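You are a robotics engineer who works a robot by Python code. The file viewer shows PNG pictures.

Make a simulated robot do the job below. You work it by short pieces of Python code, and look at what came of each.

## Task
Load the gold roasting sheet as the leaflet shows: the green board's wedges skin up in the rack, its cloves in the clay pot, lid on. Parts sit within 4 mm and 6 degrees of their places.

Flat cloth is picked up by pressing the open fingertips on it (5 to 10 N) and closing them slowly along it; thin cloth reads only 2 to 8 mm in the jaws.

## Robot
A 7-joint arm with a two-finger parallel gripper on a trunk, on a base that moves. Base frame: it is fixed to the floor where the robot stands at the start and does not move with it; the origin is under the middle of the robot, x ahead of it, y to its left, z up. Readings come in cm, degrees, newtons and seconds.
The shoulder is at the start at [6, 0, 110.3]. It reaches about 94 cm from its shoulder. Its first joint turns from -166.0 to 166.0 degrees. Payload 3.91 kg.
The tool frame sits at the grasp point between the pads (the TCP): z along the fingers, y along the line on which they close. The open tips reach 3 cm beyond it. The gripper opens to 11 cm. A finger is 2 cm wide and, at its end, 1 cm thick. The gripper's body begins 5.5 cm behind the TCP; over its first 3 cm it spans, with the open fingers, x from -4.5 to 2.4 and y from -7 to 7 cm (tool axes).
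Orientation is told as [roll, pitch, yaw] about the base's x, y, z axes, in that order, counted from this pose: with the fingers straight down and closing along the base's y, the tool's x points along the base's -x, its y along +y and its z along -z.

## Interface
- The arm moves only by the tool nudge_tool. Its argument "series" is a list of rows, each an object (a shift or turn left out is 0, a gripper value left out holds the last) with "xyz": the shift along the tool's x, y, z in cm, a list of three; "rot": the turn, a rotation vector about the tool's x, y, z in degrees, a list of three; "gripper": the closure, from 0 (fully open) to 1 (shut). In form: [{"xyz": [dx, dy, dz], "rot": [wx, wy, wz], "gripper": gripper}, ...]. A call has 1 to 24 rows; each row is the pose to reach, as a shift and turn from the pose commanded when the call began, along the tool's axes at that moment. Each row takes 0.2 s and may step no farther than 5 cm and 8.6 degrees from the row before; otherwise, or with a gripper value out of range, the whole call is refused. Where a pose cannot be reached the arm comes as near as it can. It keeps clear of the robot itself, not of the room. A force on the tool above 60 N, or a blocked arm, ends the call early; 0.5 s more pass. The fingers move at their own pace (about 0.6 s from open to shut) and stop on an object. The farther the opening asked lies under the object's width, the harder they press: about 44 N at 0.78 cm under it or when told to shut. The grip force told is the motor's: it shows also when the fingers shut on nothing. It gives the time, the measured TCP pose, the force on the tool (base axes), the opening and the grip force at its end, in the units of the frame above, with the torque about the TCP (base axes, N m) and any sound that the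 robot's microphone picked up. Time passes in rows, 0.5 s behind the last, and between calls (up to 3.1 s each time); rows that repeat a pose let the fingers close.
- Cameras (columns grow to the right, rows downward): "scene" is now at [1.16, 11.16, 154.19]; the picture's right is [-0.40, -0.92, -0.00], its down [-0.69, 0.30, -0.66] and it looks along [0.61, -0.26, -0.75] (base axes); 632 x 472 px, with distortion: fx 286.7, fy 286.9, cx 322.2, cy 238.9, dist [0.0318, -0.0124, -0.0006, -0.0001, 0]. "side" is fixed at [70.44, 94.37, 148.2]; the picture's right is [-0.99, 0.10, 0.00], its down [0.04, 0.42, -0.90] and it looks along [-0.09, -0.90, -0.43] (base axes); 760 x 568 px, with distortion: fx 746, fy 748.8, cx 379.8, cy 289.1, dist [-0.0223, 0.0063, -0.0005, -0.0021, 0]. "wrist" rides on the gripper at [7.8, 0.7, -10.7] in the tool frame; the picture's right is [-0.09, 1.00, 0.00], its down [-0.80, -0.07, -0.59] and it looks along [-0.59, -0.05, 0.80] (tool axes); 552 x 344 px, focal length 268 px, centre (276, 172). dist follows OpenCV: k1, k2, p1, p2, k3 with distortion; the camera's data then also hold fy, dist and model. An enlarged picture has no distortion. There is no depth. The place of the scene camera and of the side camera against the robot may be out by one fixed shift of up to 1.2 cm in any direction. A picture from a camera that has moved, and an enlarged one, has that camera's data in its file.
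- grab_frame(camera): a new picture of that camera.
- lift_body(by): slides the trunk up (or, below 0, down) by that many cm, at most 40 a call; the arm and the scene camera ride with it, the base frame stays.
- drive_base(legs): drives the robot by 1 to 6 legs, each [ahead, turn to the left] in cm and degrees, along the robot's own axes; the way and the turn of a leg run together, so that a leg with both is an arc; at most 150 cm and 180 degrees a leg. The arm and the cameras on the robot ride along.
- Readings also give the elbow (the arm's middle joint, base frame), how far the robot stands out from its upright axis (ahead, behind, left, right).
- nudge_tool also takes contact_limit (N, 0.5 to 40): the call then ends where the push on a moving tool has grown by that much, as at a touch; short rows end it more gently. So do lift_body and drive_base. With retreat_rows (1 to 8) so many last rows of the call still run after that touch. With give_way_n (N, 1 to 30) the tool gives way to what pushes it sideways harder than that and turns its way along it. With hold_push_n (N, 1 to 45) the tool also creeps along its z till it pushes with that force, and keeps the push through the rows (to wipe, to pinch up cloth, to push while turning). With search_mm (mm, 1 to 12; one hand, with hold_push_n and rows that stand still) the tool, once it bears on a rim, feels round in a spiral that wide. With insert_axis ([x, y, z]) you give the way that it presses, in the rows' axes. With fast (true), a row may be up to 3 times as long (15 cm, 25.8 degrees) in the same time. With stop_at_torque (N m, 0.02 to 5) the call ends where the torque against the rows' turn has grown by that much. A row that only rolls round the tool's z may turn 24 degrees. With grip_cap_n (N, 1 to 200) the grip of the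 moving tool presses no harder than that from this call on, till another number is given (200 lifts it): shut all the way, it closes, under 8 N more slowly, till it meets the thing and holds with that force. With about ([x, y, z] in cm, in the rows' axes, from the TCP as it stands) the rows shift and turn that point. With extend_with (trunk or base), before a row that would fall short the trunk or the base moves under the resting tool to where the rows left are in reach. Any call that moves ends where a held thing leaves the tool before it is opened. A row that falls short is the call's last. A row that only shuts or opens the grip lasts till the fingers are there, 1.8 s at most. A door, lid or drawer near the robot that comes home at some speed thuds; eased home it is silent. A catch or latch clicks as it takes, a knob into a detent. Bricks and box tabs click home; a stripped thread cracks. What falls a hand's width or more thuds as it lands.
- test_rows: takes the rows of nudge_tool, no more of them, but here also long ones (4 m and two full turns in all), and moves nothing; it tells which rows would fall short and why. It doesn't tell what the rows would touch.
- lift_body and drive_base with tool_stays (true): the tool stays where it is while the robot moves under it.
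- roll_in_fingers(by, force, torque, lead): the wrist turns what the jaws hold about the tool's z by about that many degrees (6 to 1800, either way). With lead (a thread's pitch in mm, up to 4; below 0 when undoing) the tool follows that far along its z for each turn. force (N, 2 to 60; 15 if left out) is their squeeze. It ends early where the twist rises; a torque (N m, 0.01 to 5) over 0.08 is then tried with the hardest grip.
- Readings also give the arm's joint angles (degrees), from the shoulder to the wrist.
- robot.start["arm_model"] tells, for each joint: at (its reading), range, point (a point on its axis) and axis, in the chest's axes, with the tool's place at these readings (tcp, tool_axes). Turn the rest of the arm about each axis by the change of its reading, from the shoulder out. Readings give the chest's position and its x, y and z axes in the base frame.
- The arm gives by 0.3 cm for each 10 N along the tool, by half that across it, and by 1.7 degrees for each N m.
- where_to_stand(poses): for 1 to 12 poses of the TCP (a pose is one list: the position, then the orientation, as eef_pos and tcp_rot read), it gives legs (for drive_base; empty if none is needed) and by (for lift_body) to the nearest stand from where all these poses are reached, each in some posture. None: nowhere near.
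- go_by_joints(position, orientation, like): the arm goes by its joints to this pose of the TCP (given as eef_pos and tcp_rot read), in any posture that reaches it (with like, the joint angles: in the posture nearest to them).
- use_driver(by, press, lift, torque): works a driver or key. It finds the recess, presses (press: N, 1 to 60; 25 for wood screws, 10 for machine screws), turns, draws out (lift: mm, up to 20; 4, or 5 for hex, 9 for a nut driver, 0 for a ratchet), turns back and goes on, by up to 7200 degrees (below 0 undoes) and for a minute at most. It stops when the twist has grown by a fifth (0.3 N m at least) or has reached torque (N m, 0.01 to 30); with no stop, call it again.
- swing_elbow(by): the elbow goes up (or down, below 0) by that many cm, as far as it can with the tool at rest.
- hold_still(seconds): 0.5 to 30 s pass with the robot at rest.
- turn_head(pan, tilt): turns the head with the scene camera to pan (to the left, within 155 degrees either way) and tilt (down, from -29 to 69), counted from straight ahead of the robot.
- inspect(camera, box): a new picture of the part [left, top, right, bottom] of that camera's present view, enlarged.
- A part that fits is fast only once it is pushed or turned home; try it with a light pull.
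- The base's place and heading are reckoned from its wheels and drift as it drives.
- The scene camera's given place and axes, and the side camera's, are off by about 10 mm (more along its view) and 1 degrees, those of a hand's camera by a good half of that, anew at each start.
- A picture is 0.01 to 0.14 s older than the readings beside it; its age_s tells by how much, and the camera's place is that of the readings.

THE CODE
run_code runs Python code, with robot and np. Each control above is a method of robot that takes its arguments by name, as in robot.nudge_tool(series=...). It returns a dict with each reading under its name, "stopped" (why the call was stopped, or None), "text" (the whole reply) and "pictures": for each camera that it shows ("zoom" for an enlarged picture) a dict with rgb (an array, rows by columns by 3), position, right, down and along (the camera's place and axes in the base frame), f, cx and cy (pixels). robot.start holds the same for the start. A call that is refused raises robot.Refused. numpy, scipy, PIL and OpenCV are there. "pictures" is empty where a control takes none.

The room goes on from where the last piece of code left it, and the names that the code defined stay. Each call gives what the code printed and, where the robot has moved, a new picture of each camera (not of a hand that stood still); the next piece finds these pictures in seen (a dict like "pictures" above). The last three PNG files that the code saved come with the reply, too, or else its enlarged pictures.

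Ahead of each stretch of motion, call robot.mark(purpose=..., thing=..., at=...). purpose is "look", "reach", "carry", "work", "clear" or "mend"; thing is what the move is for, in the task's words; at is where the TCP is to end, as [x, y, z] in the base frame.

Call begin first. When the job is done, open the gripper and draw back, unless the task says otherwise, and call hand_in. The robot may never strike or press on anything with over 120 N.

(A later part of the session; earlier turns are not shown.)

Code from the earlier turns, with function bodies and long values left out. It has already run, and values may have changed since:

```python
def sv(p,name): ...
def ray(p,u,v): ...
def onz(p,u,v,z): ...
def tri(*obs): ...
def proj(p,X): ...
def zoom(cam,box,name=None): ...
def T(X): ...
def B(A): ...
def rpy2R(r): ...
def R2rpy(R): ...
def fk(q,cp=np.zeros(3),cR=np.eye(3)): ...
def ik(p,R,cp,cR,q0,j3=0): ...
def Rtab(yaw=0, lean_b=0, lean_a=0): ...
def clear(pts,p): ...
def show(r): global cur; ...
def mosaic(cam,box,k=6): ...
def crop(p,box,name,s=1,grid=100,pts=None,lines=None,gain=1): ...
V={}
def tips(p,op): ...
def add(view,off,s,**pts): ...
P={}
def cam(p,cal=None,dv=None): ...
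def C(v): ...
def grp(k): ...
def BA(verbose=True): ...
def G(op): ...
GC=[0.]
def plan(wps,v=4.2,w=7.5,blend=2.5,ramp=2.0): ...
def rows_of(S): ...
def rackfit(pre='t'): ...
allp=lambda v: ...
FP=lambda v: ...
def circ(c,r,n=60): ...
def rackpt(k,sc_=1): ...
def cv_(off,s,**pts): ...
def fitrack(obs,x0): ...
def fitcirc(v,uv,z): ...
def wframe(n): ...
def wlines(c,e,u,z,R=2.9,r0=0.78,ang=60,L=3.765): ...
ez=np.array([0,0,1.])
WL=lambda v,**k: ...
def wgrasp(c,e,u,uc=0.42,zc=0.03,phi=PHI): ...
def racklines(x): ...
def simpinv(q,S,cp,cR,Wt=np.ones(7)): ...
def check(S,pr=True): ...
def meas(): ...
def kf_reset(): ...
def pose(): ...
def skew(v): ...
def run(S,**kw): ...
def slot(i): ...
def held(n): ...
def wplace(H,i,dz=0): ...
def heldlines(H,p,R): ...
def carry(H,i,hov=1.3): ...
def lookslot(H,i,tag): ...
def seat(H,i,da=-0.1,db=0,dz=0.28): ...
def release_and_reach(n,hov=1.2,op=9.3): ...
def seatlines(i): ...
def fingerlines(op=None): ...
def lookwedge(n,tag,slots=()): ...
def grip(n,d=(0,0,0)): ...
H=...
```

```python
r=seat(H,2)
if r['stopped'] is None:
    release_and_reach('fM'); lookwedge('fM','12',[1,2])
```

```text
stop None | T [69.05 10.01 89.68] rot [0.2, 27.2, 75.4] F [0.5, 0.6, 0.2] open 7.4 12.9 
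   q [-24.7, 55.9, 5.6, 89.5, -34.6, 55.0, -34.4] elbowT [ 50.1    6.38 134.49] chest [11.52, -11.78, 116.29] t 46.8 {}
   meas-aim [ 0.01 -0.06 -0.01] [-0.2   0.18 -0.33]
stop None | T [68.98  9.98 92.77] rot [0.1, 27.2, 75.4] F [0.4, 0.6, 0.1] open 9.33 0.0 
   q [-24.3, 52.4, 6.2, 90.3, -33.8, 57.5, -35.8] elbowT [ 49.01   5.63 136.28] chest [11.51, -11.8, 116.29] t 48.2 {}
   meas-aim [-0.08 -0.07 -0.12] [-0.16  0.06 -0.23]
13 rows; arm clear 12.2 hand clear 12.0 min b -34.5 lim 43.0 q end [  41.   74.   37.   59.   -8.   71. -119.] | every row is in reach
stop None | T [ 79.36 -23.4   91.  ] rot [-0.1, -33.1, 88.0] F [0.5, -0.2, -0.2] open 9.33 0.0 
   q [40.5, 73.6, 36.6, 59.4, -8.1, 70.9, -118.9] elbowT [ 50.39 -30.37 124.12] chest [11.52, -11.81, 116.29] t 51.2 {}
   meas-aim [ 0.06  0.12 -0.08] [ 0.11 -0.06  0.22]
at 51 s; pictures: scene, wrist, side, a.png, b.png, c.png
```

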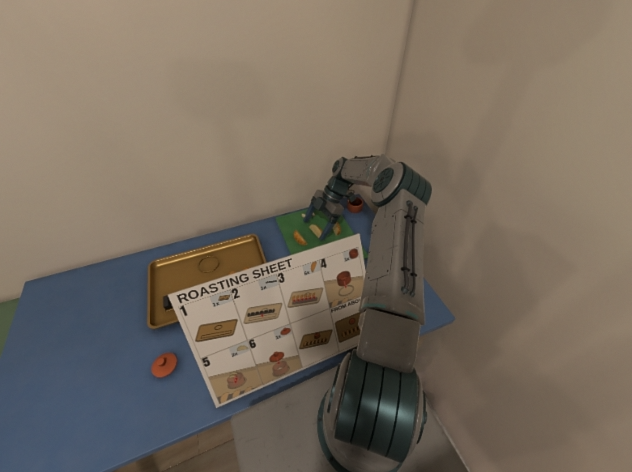

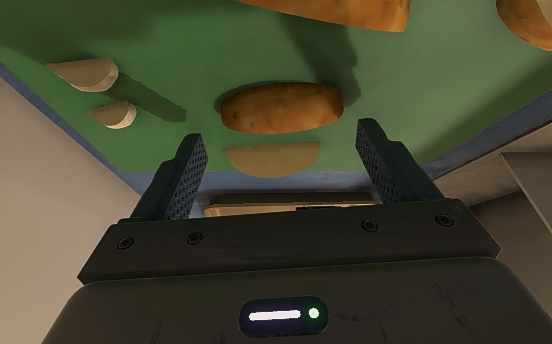

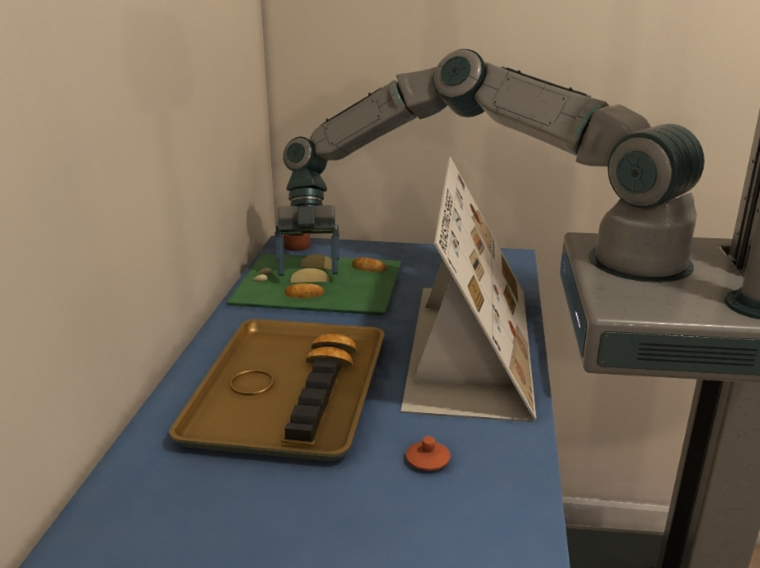

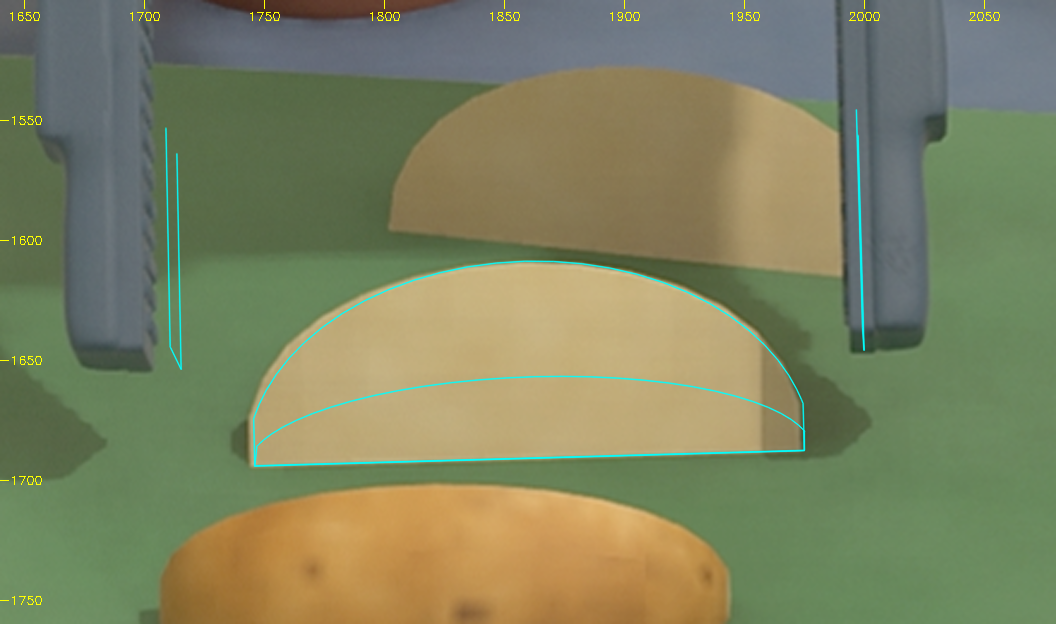

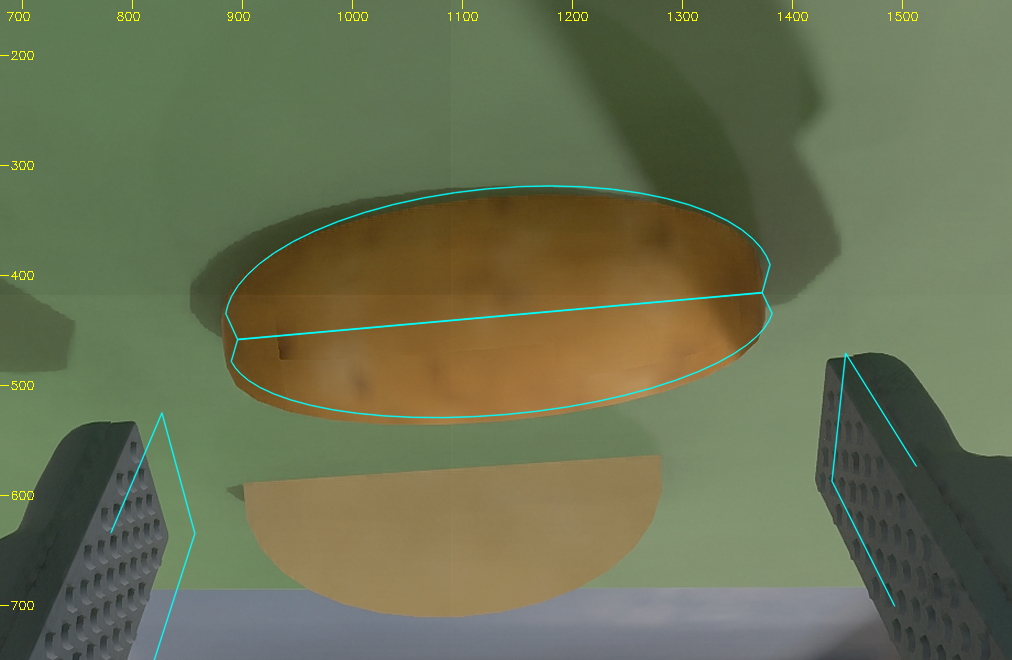

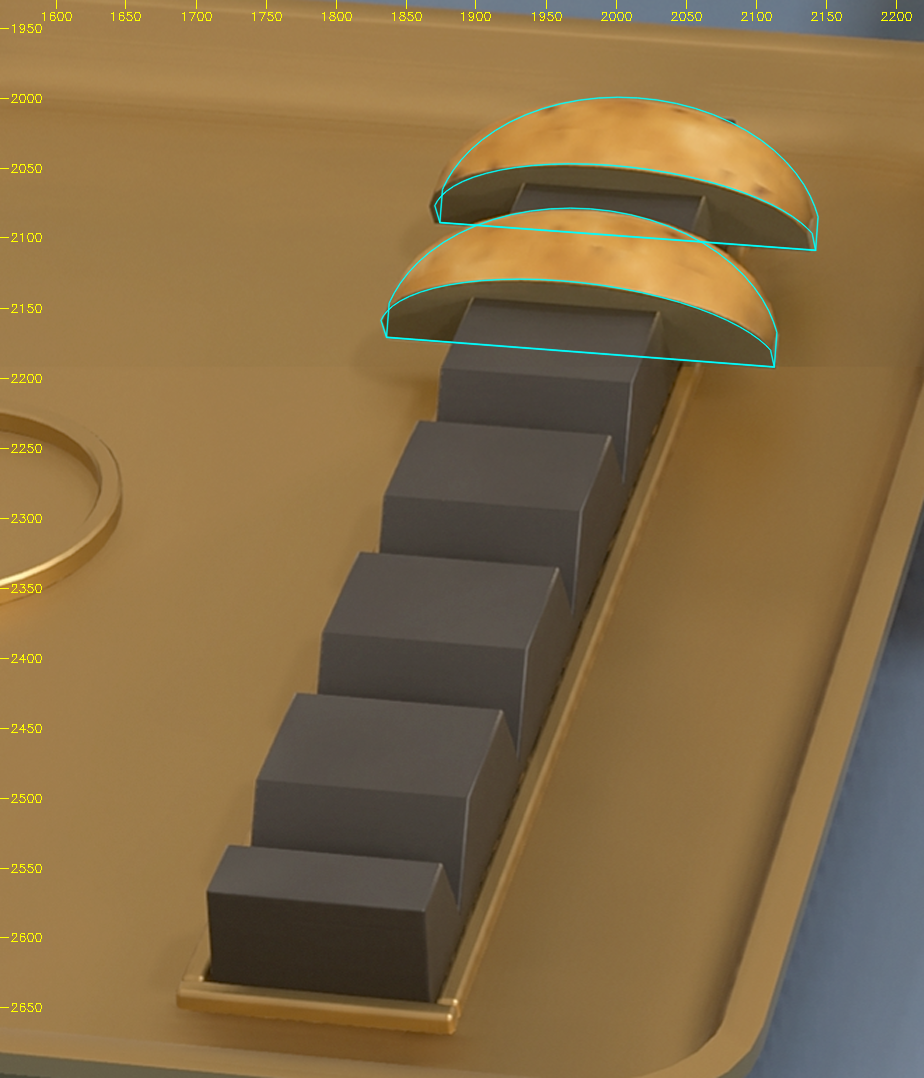

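```python
V['w12c']=mosaic('wrist',[30,45,168,131],4)
if grip('fM',(-0.15,0,0)):
    H=held('fM');print(H['ct']);carry(H,3);lookslot(H,3,'13')
crop(V['w12c'],[120,180,672,524],'c.png',2,50,gain=1.4,pts=proj(C('w12c'),[P['cR1'],P['cL1']]))
```

```text
stop None | T [ 79.37 -23.5   90.04] rot [-0.3, -32.9, 88.0] F [-0.2, 0.8, -0.5] open 7.43 12.3 
   q [40.5, 74.6, 36.3, 59.3, -8.3, 70.1, -119.3] elbowT [ 50.46 -30.73 123.67] chest [11.52, -11.82, 116.29] t 53.8 {}
   meas-aim [0.23 0.02 0.16] [-0.05 -0.27  0.11]
[0.75 0.   3.31]
15 rows; arm clear 10.9 hand clear 12.2 min b -34.4 lim 43.0 q end [-28.  57.   6.  84. -32.  60. -35.] | every row is in reach
stop None | T [69.   14.55 90.68] rot [0.1, 27.1, 75.6] F [0.7, -0.1, -0.2] open 7.43 12.3 
   q [-28.6, 57.4, 5.8, 83.8, -31.8, 59.6, -34.3] elbowT [ 49.25   8.48 133.94] chest [11.53, -11.78, 116.29] t 57.2 {}
   meas-aim [-0.2  -0.03 -0.01] [-0.1   0.09 -0.08]
at 57 s; pictures: scene, wrist, side, a.png, b.png, c.png
```

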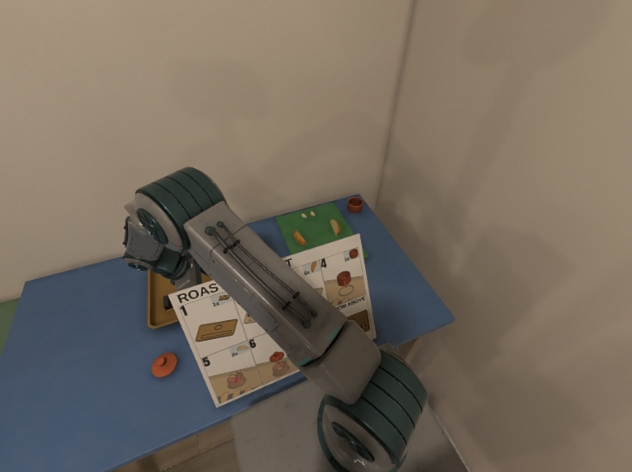

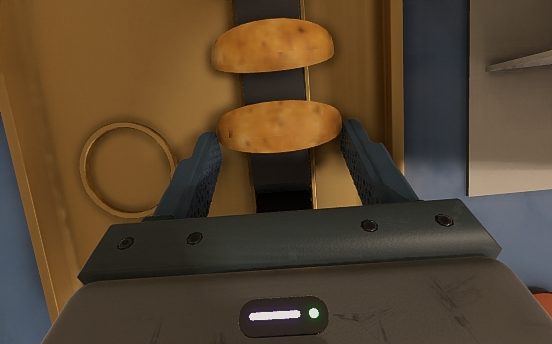

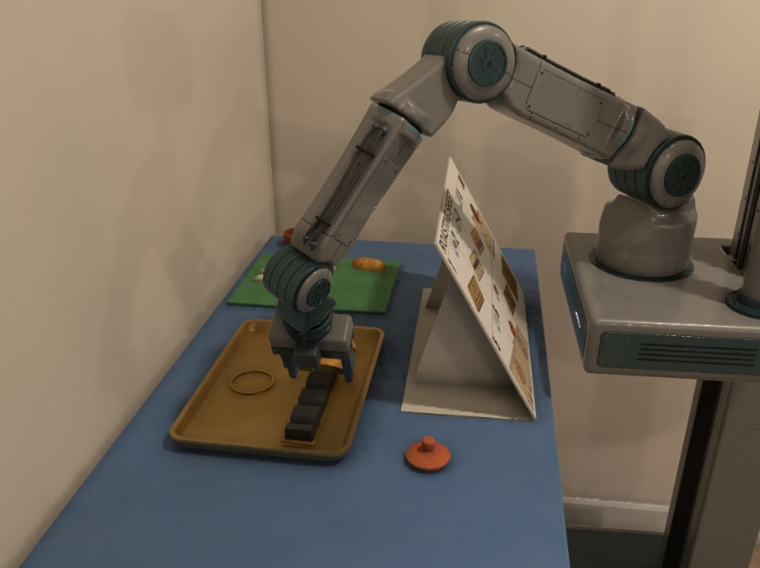

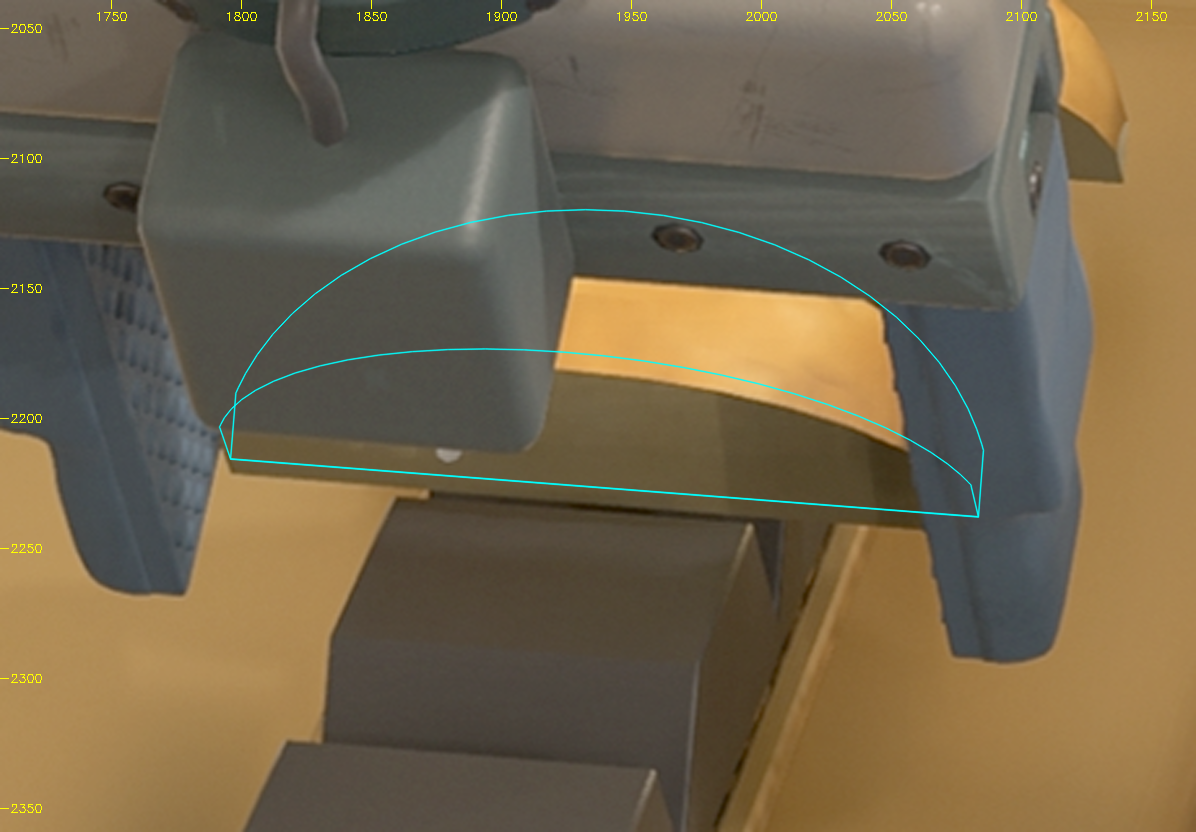

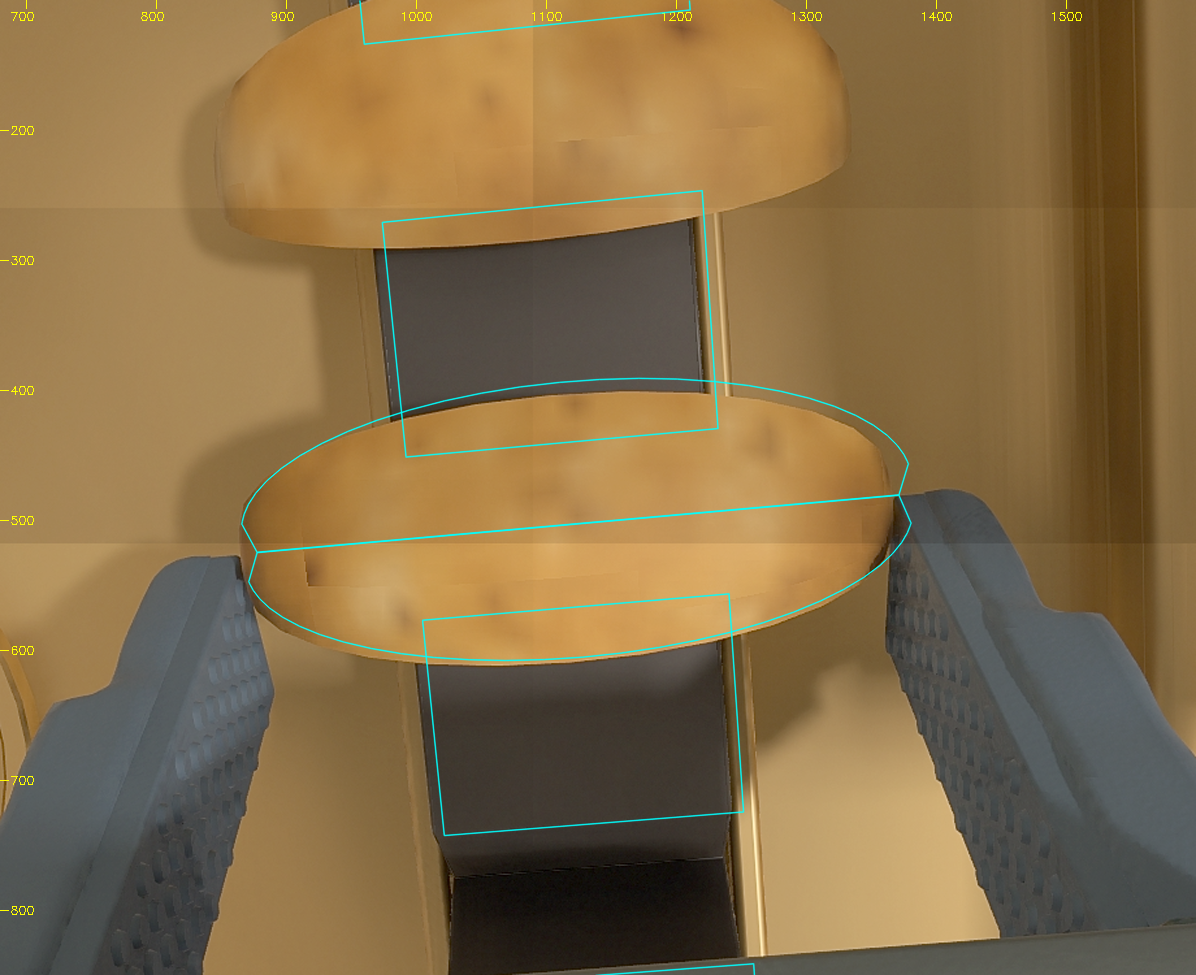

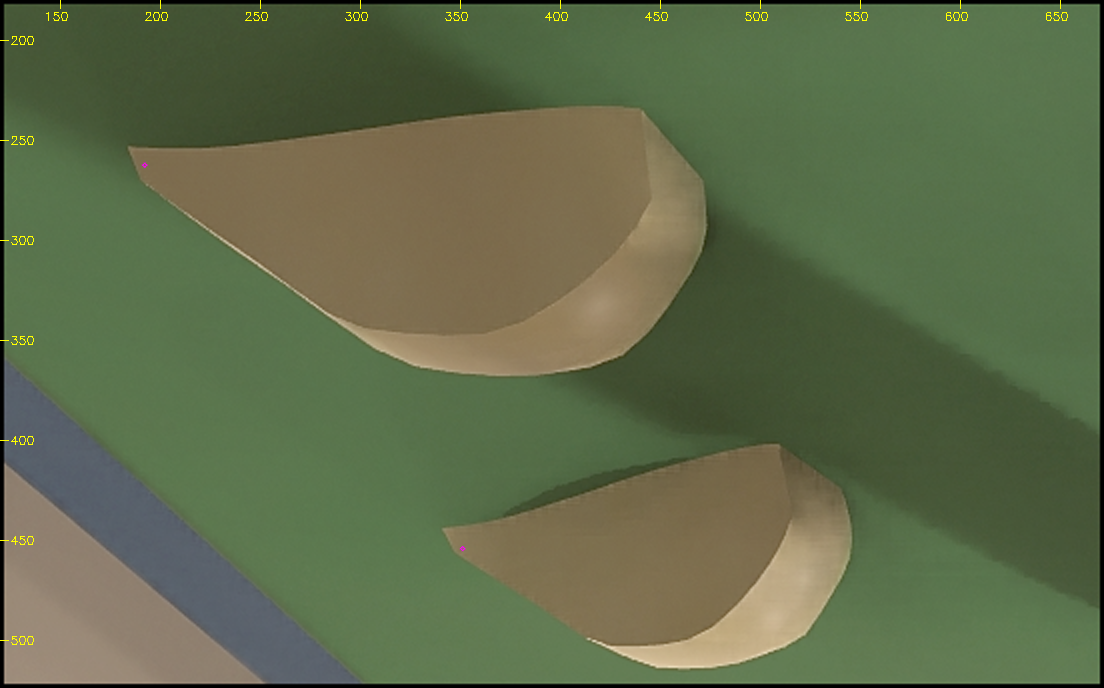

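```python
V['w13r']=mosaic('wrist',[50,110,234,225],3)
r=seat(H,3,da=0)
if r['stopped'] is None:
    release_and_reach('fR'); lookwedge('fR','14',[1,2,3])
```

```text
stop None | T [69.21 14.62 89.65] rot [0.1, 27.0, 75.6] F [-0.6, -0.8, 0.8] open 7.43 11.9 
   q [-28.6, 58.6, 5.7, 83.1, -32.0, 59.1, -34.2] elbowT [ 49.87   8.77 132.71] chest [11.51, -11.8, 116.29] t 58.4 {}
   meas-aim [ 0.01  0.04 -0.02] [ 0.    0.09 -0.08]
stop None | T [69.13 14.63 92.96] rot [0.0, 27.0, 75.6] F [0.3, -0.2, 0.2] open 9.31 0.1 
   q [-28.3, 55.0, 6.2, 84.3, -31.3, 61.3, -35.4] elbowT [ 48.82   7.99 135.22] chest [11.52, -11.79, 116.29] t 59.9 {}
   meas-aim [-0.07  0.04  0.1 ] [ 0.   -0.02 -0.02]
15 rows; arm clear 12.4 hand clear 12.0 min b -41.7 lim 45.0 q end [  47.   73.   35.   60.   -4.   65. -111.] | every row is in reach
stop None | T [ 78.85 -30.62  91.06] rot [0.3, -32.8, 69.8] F [0.1, 0.3, 0.2] open 9.31 0.1 
   q [47.2, 73.0, 35.2, 60.2, -4.1, 65.4, -111.3] elbowT [ 47.19 -33.93 124.82] chest [11.51, -11.82, 116.29] t 63.3 {}
   meas-aim [-0.02 -0.06 -0.02] [-0.17  0.27  0.02]
at 63 s; pictures: scene, wrist, side, a.png, b.png, c.png
```

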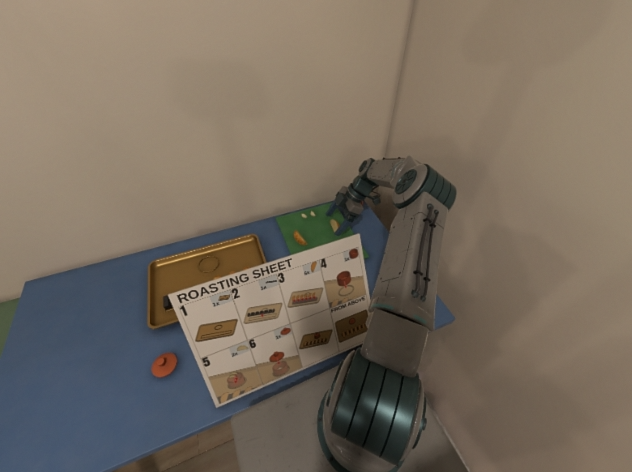

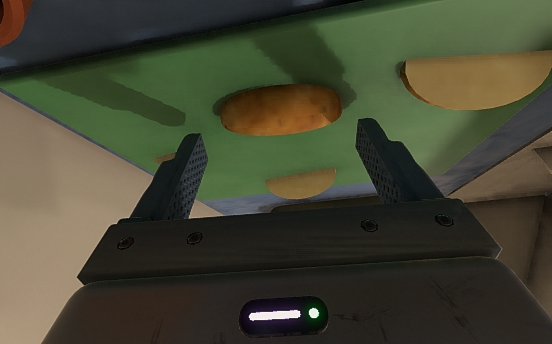

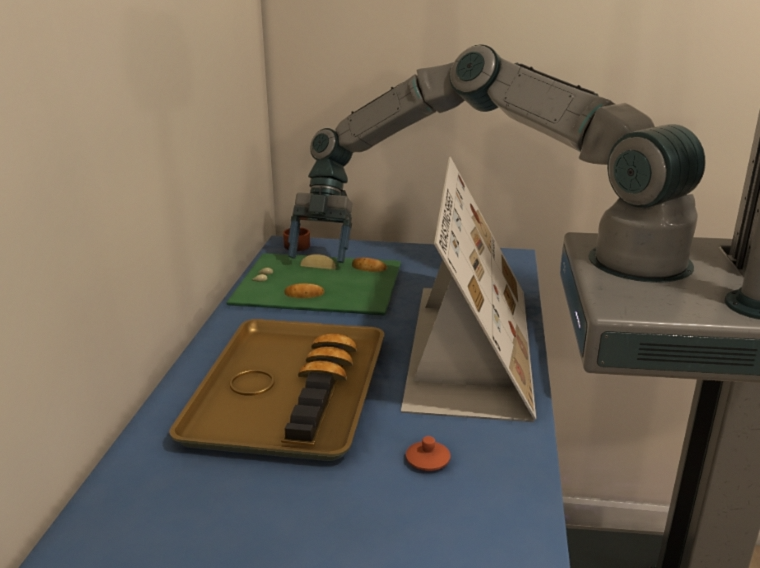

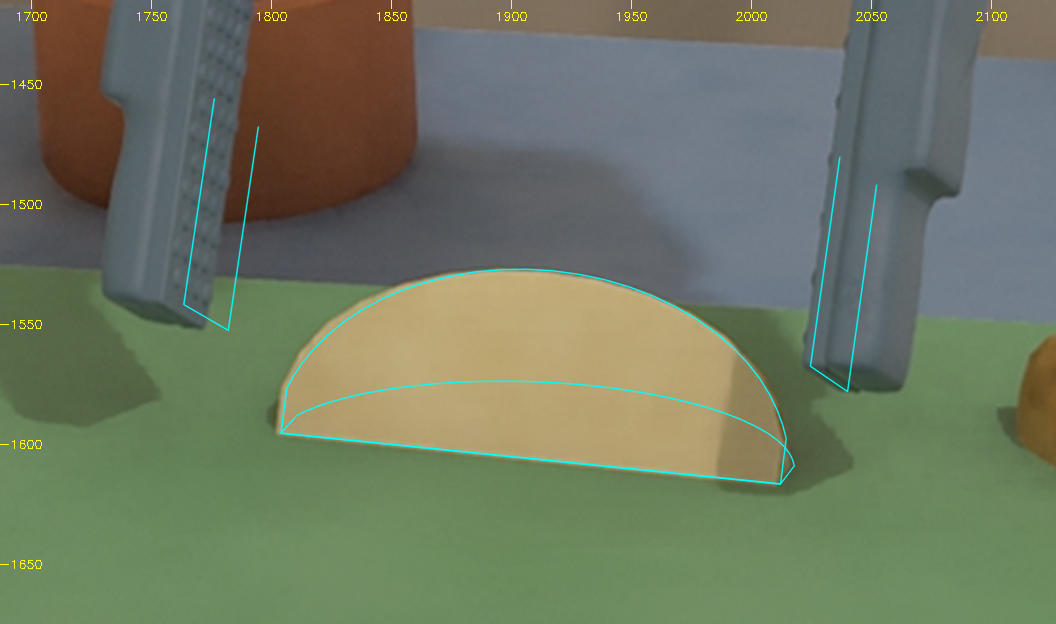

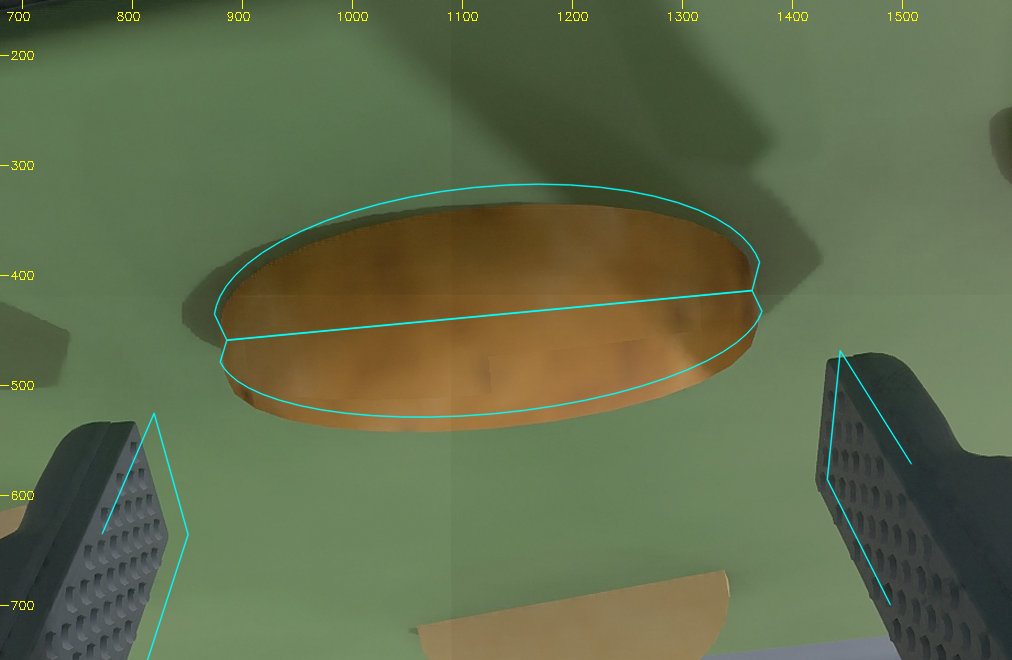

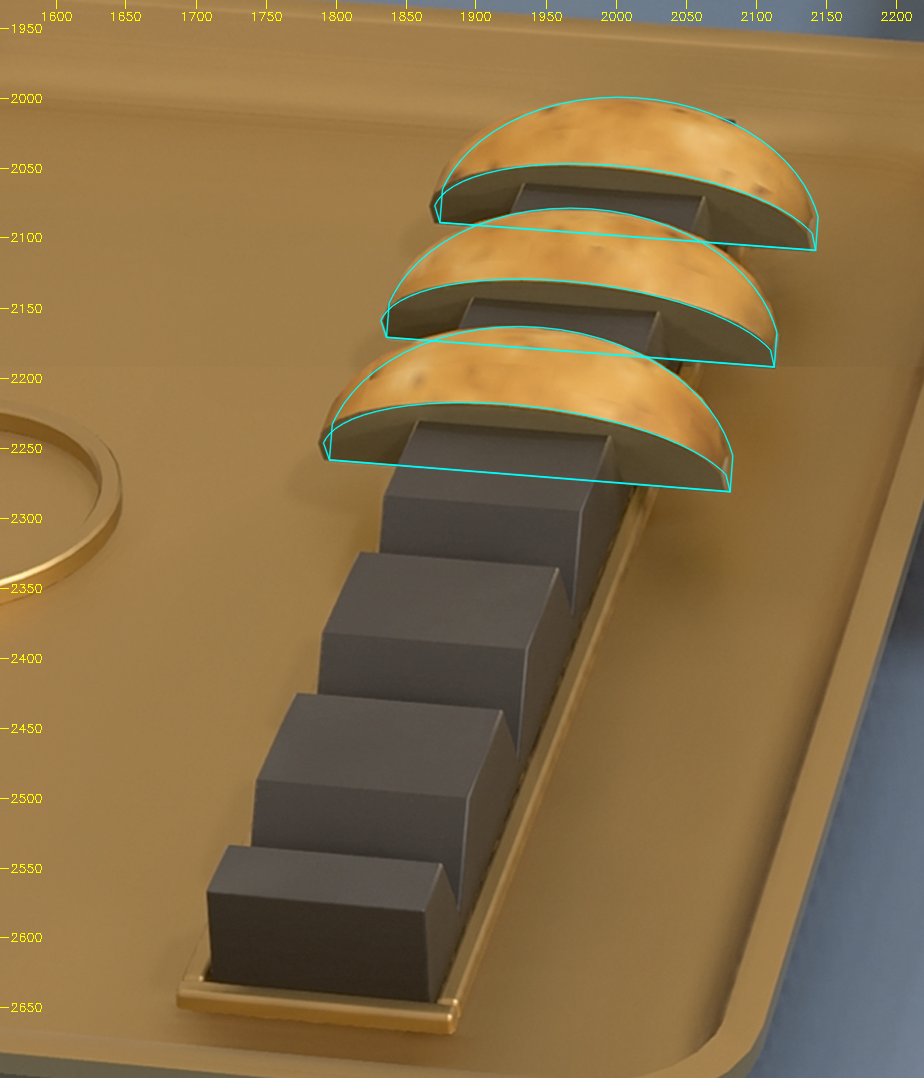

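```python
if grip('fR',(-0.08,0.03,0.03)):
    H=held('fR');print(H['ct']);carry(H,4);lookslot(H,4,'15')
```

```text
stop None | T [ 78.77 -30.66  89.92] rot [0.0, -32.9, 70.0] F [-0.7, 0.5, 0.5] open 7.42 12.2 
   q [47.1, 74.1, 35.0, 60.0, -4.3, 64.4, -111.8] elbowT [ 47.62 -33.97 124.06] chest [11.52, -11.82, 116.29] t 65.8 {}
   meas-aim [-0.02 -0.13  0.01] [-0.1   0.01  0.06]
[0.71 0.   3.32]
18 rows; arm clear 10.3 hand clear 12.0 min b -41.7 lim 45.0 q end [-32.  60.   6.  76. -30.  64. -34.] | every row is in reach
stop None | T [69.27 18.97 90.7 ] rot [-0.1, 27.0, 75.4] F [-0.4, 0.7, 0.5] open 7.42 11.9 
   q [-32.0, 60.4, 6.1, 76.6, -29.6, 64.1, -34.2] elbowT [ 49.34  10.78 131.85] chest [11.52, -11.79, 116.29] t 69.9 {}
   meas-aim [ 0.02  0.   -0.01] [-0.   -0.09 -0.19]
at 70 s; pictures: scene, wrist, side, a.png, b.png
```

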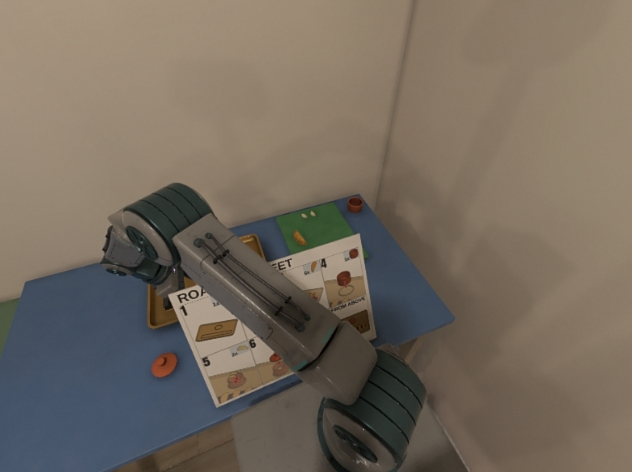

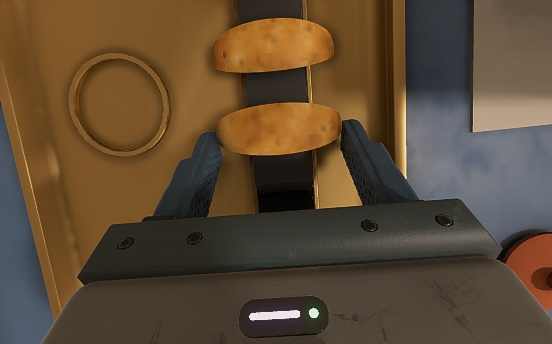

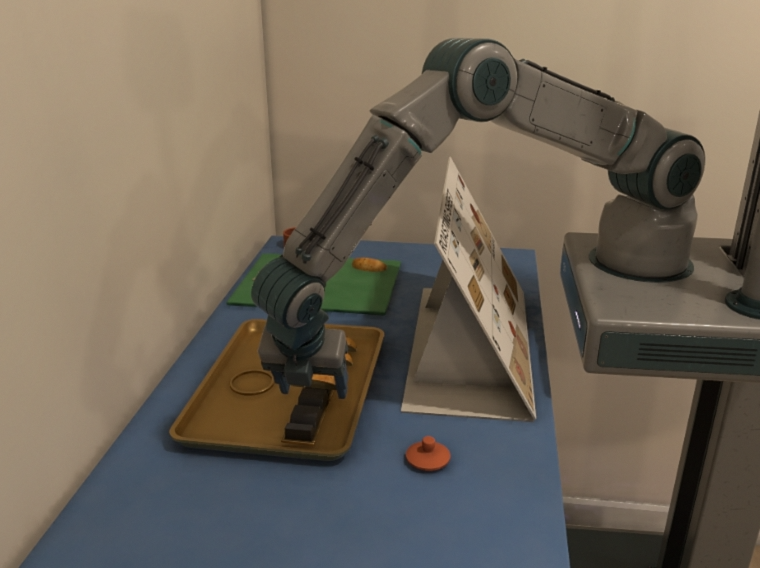

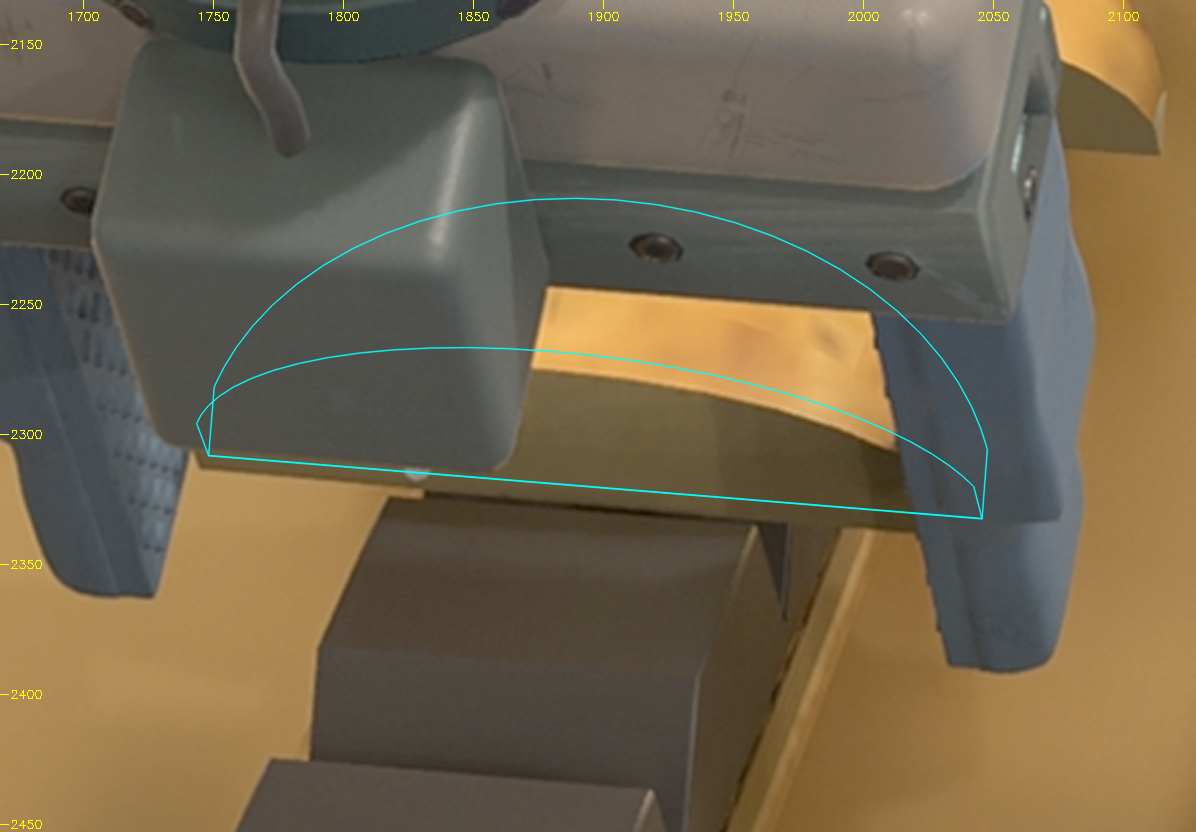

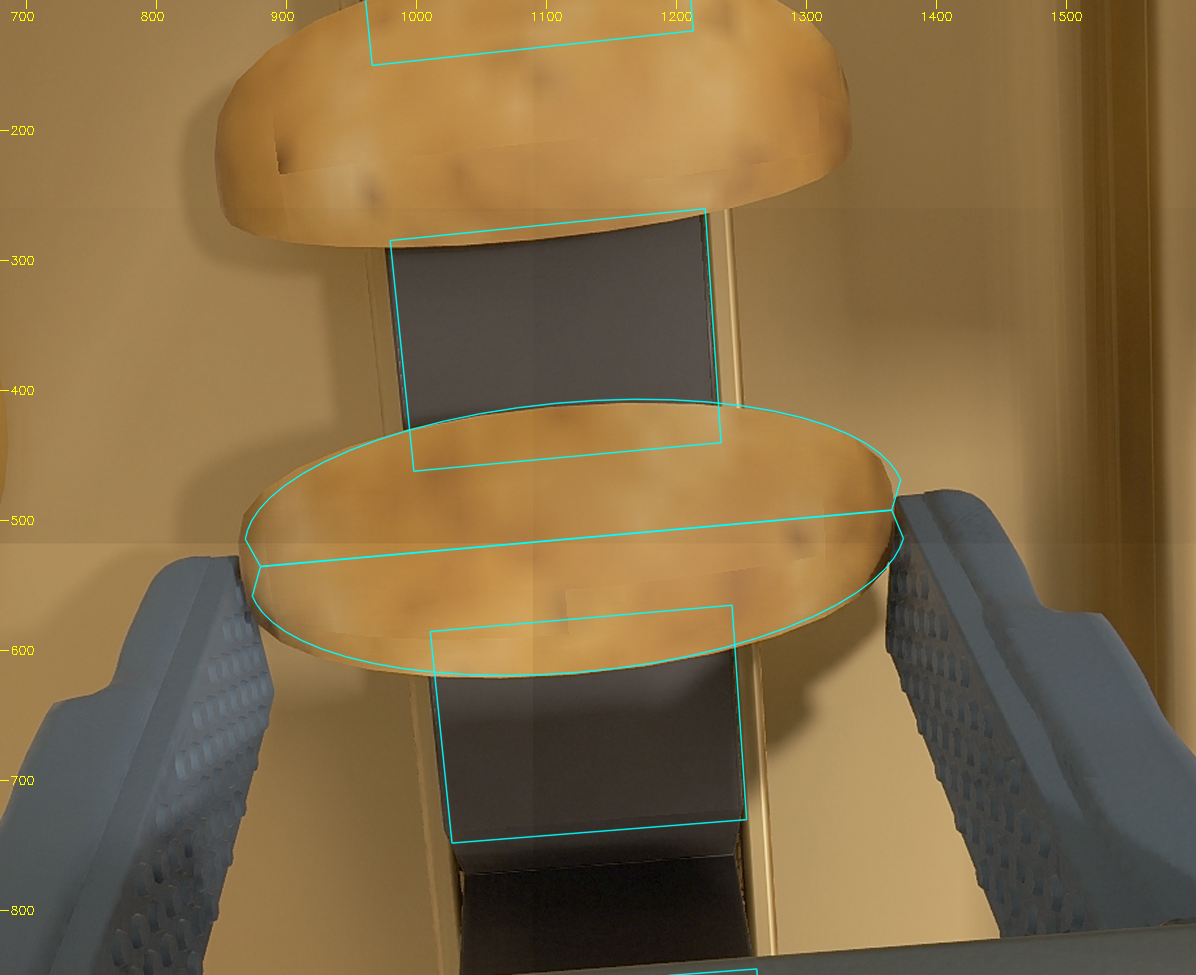

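```python
V['w15r']=mosaic('wrist',[30,45,214,160],3);V['w15l']=mosaic('wrist',[414,220,552,330],4)
r=seat(H,4,da=-0.08)
if r['stopped'] is None:
    release_and_reach('fL'); lookwedge('fL','16',[1,2,3,4])
```

```text
stop None | T [69.28 18.87 89.8 ] rot [0.0, 27.2, 75.7] F [0.1, -1.8, 0.9] open 7.42 11.7 
   q [-32.1, 61.5, 6.0, 76.1, -29.8, 63.6, -34.0] elbowT [ 49.39  10.92 131.12] chest [11.51, -11.8, 116.29] t 71.2 {}
   meas-aim [ 0.11 -0.11  0.11] [-0.2   0.    0.06]
stop None | T [69.1  19.01 92.76] rot [0.1, 27.0, 75.6] F [0.7, -0.1, -0.5] open 9.32 0.1 
   q [-31.8, 58.1, 6.4, 77.4, -29.3, 65.6, -34.9] elbowT [ 48.43  10.58 133.17] chest [11.51, -11.78, 116.29] t 72.8 {}
   meas-aim [-0.07  0.04 -0.14] [ 0.    0.09 -0.08]
13 rows; arm clear 11.8 hand clear 12.2 min b -9.3 lim 48.0 q end [ -5.  56.  -4.  88. -46.  42. -59.] | every row is in reach
stop None | T [ 78.83 -16.44  90.98] rot [-0.3, 32.8, 85.8] F [0.4, 0.1, 0.3] open 9.32 0.0 
   q [-5.2, 56.0, -4.7, 88.7, -46.4, 41.6, -58.4] elbowT [ 53.32  -4.89 134.19] chest [11.52, -11.8, 116.29] t 75.8 {}
   meas-aim [-0.02  0.1  -0.1 ] [ 0.24 -0.22  0.2 ]
at 76 s; pictures: scene, wrist, side, a.png, b.png, c.png
```

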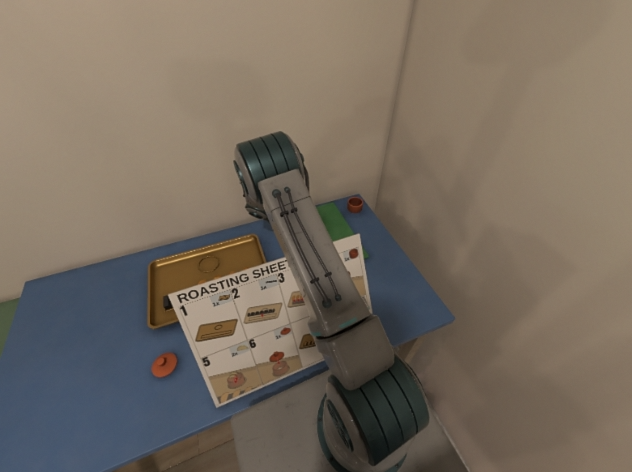

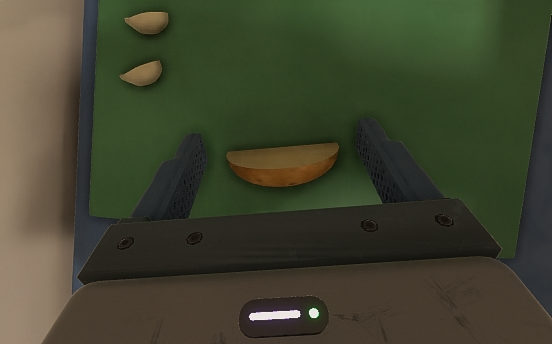

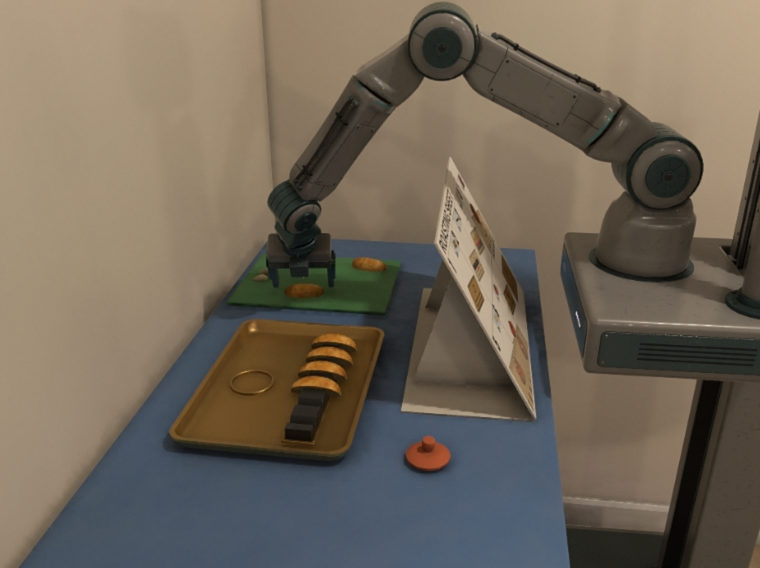

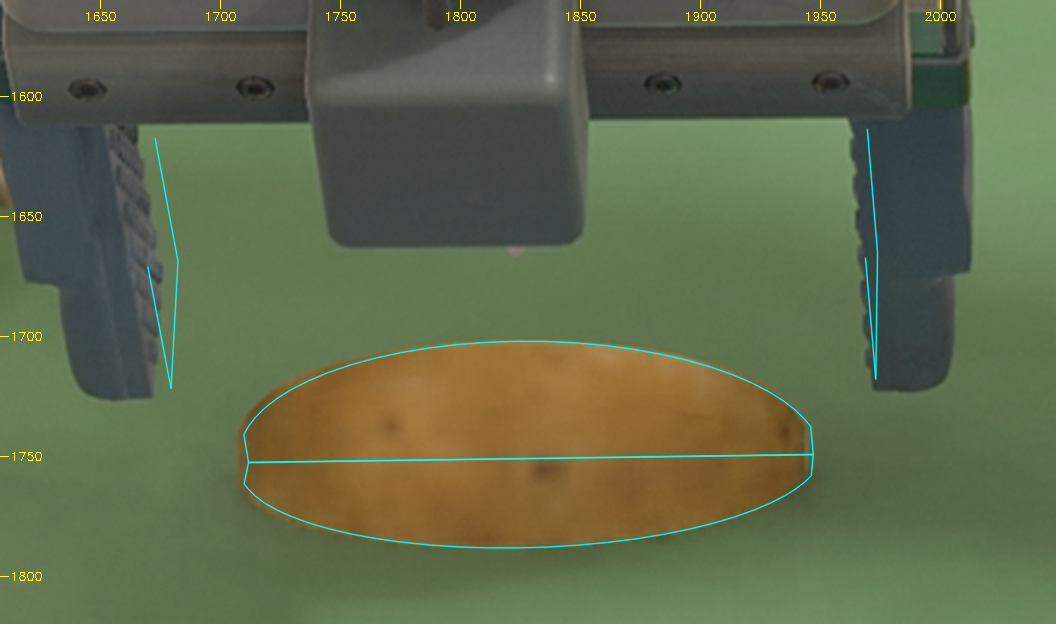

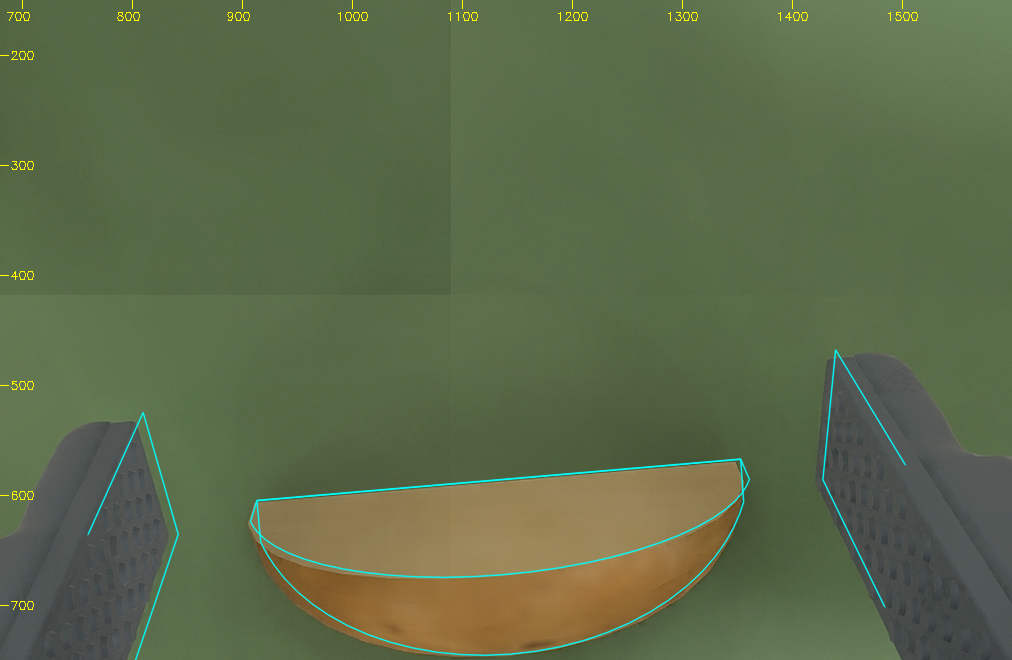

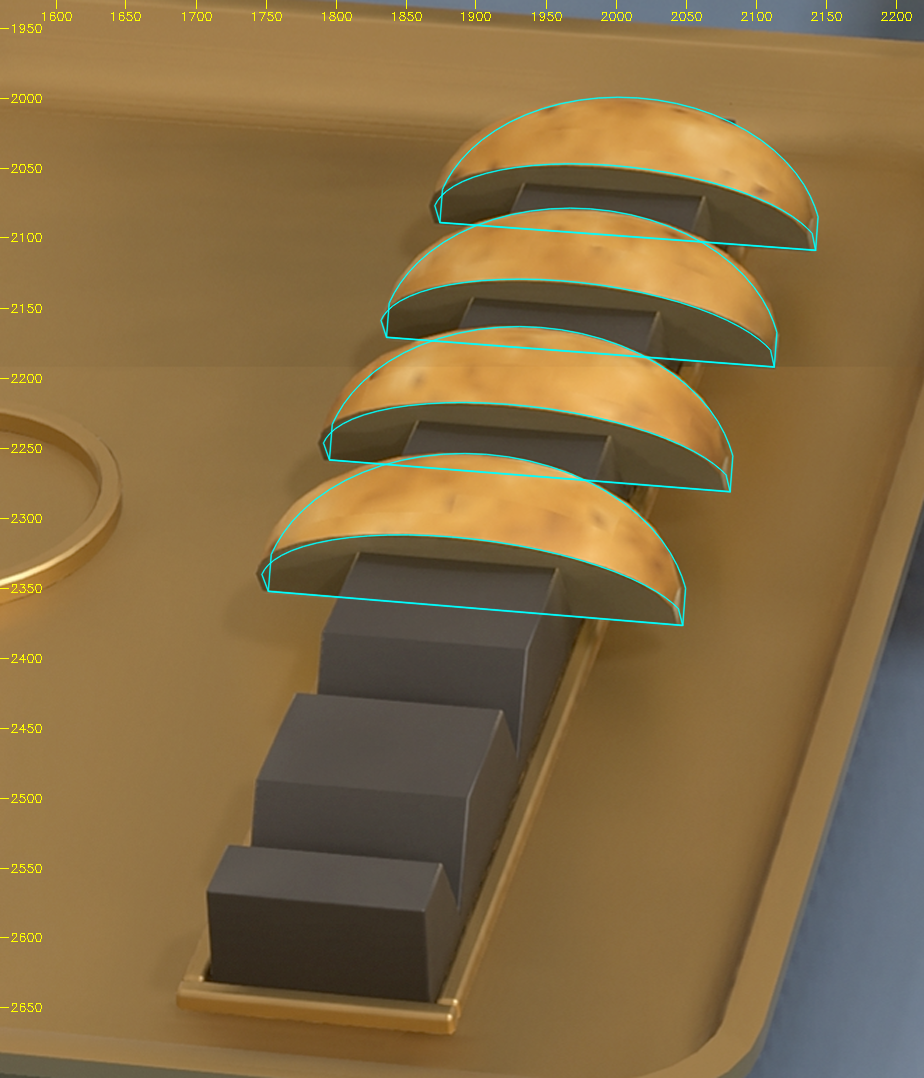

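```python
V['w16c']=mosaic('wrist',[80,4,218,90],4)
if grip('fL',(-0.03,-0.08,0.05)):
    H=held('fL');print(H['ct']);carry(H,5);lookslot(H,5,'17')
crop(V['w16c'],[440,16,760,360],'c.png',3,50,gain=1.4,pts=proj(C('w16c'),[P['cR1'],P['cL1']]))
```

```text
stop None | T [ 78.88 -16.48  90.03] rot [0.0, 33.2, 85.9] F [0.5, -0.1, -0.4] open 7.41 11.9 
   q [-5.3, 57.5, -5.0, 87.8, -46.7, 41.4, -58.1] elbowT [ 53.91  -5.13 133.73] chest [11.52, -11.8, 116.29] t 78.4 {}
   meas-aim [0.06 0.14 0.1 ] [-0.2  -0.03  0.14]
[-0.79  0.    3.33]
15 rows; arm clear 12.5 hand clear 11.6 min b -9.6 lim 47.0 q end [  6.  57.  35.  99.  -7.  21. -69.] | every row is in reach
stop None | T [69.45 19.2  90.8 ] rot [0.2, -27.0, 75.6] F [0.0, 0.6, -0.4] open 7.41 11.8 
   q [5.7, 57.3, 35.1, 99.1, -7.7, 21.8, -68.2] elbowT [ 53.58  -8.76 134.28] chest [11.54, -11.8, 116.29] t 81.8 {}
   meas-aim [0.2  0.15 0.11] [0.   0.18 0.05]
at 82 s; pictures: scene, wrist, side, a.png, b.png, c.png
```

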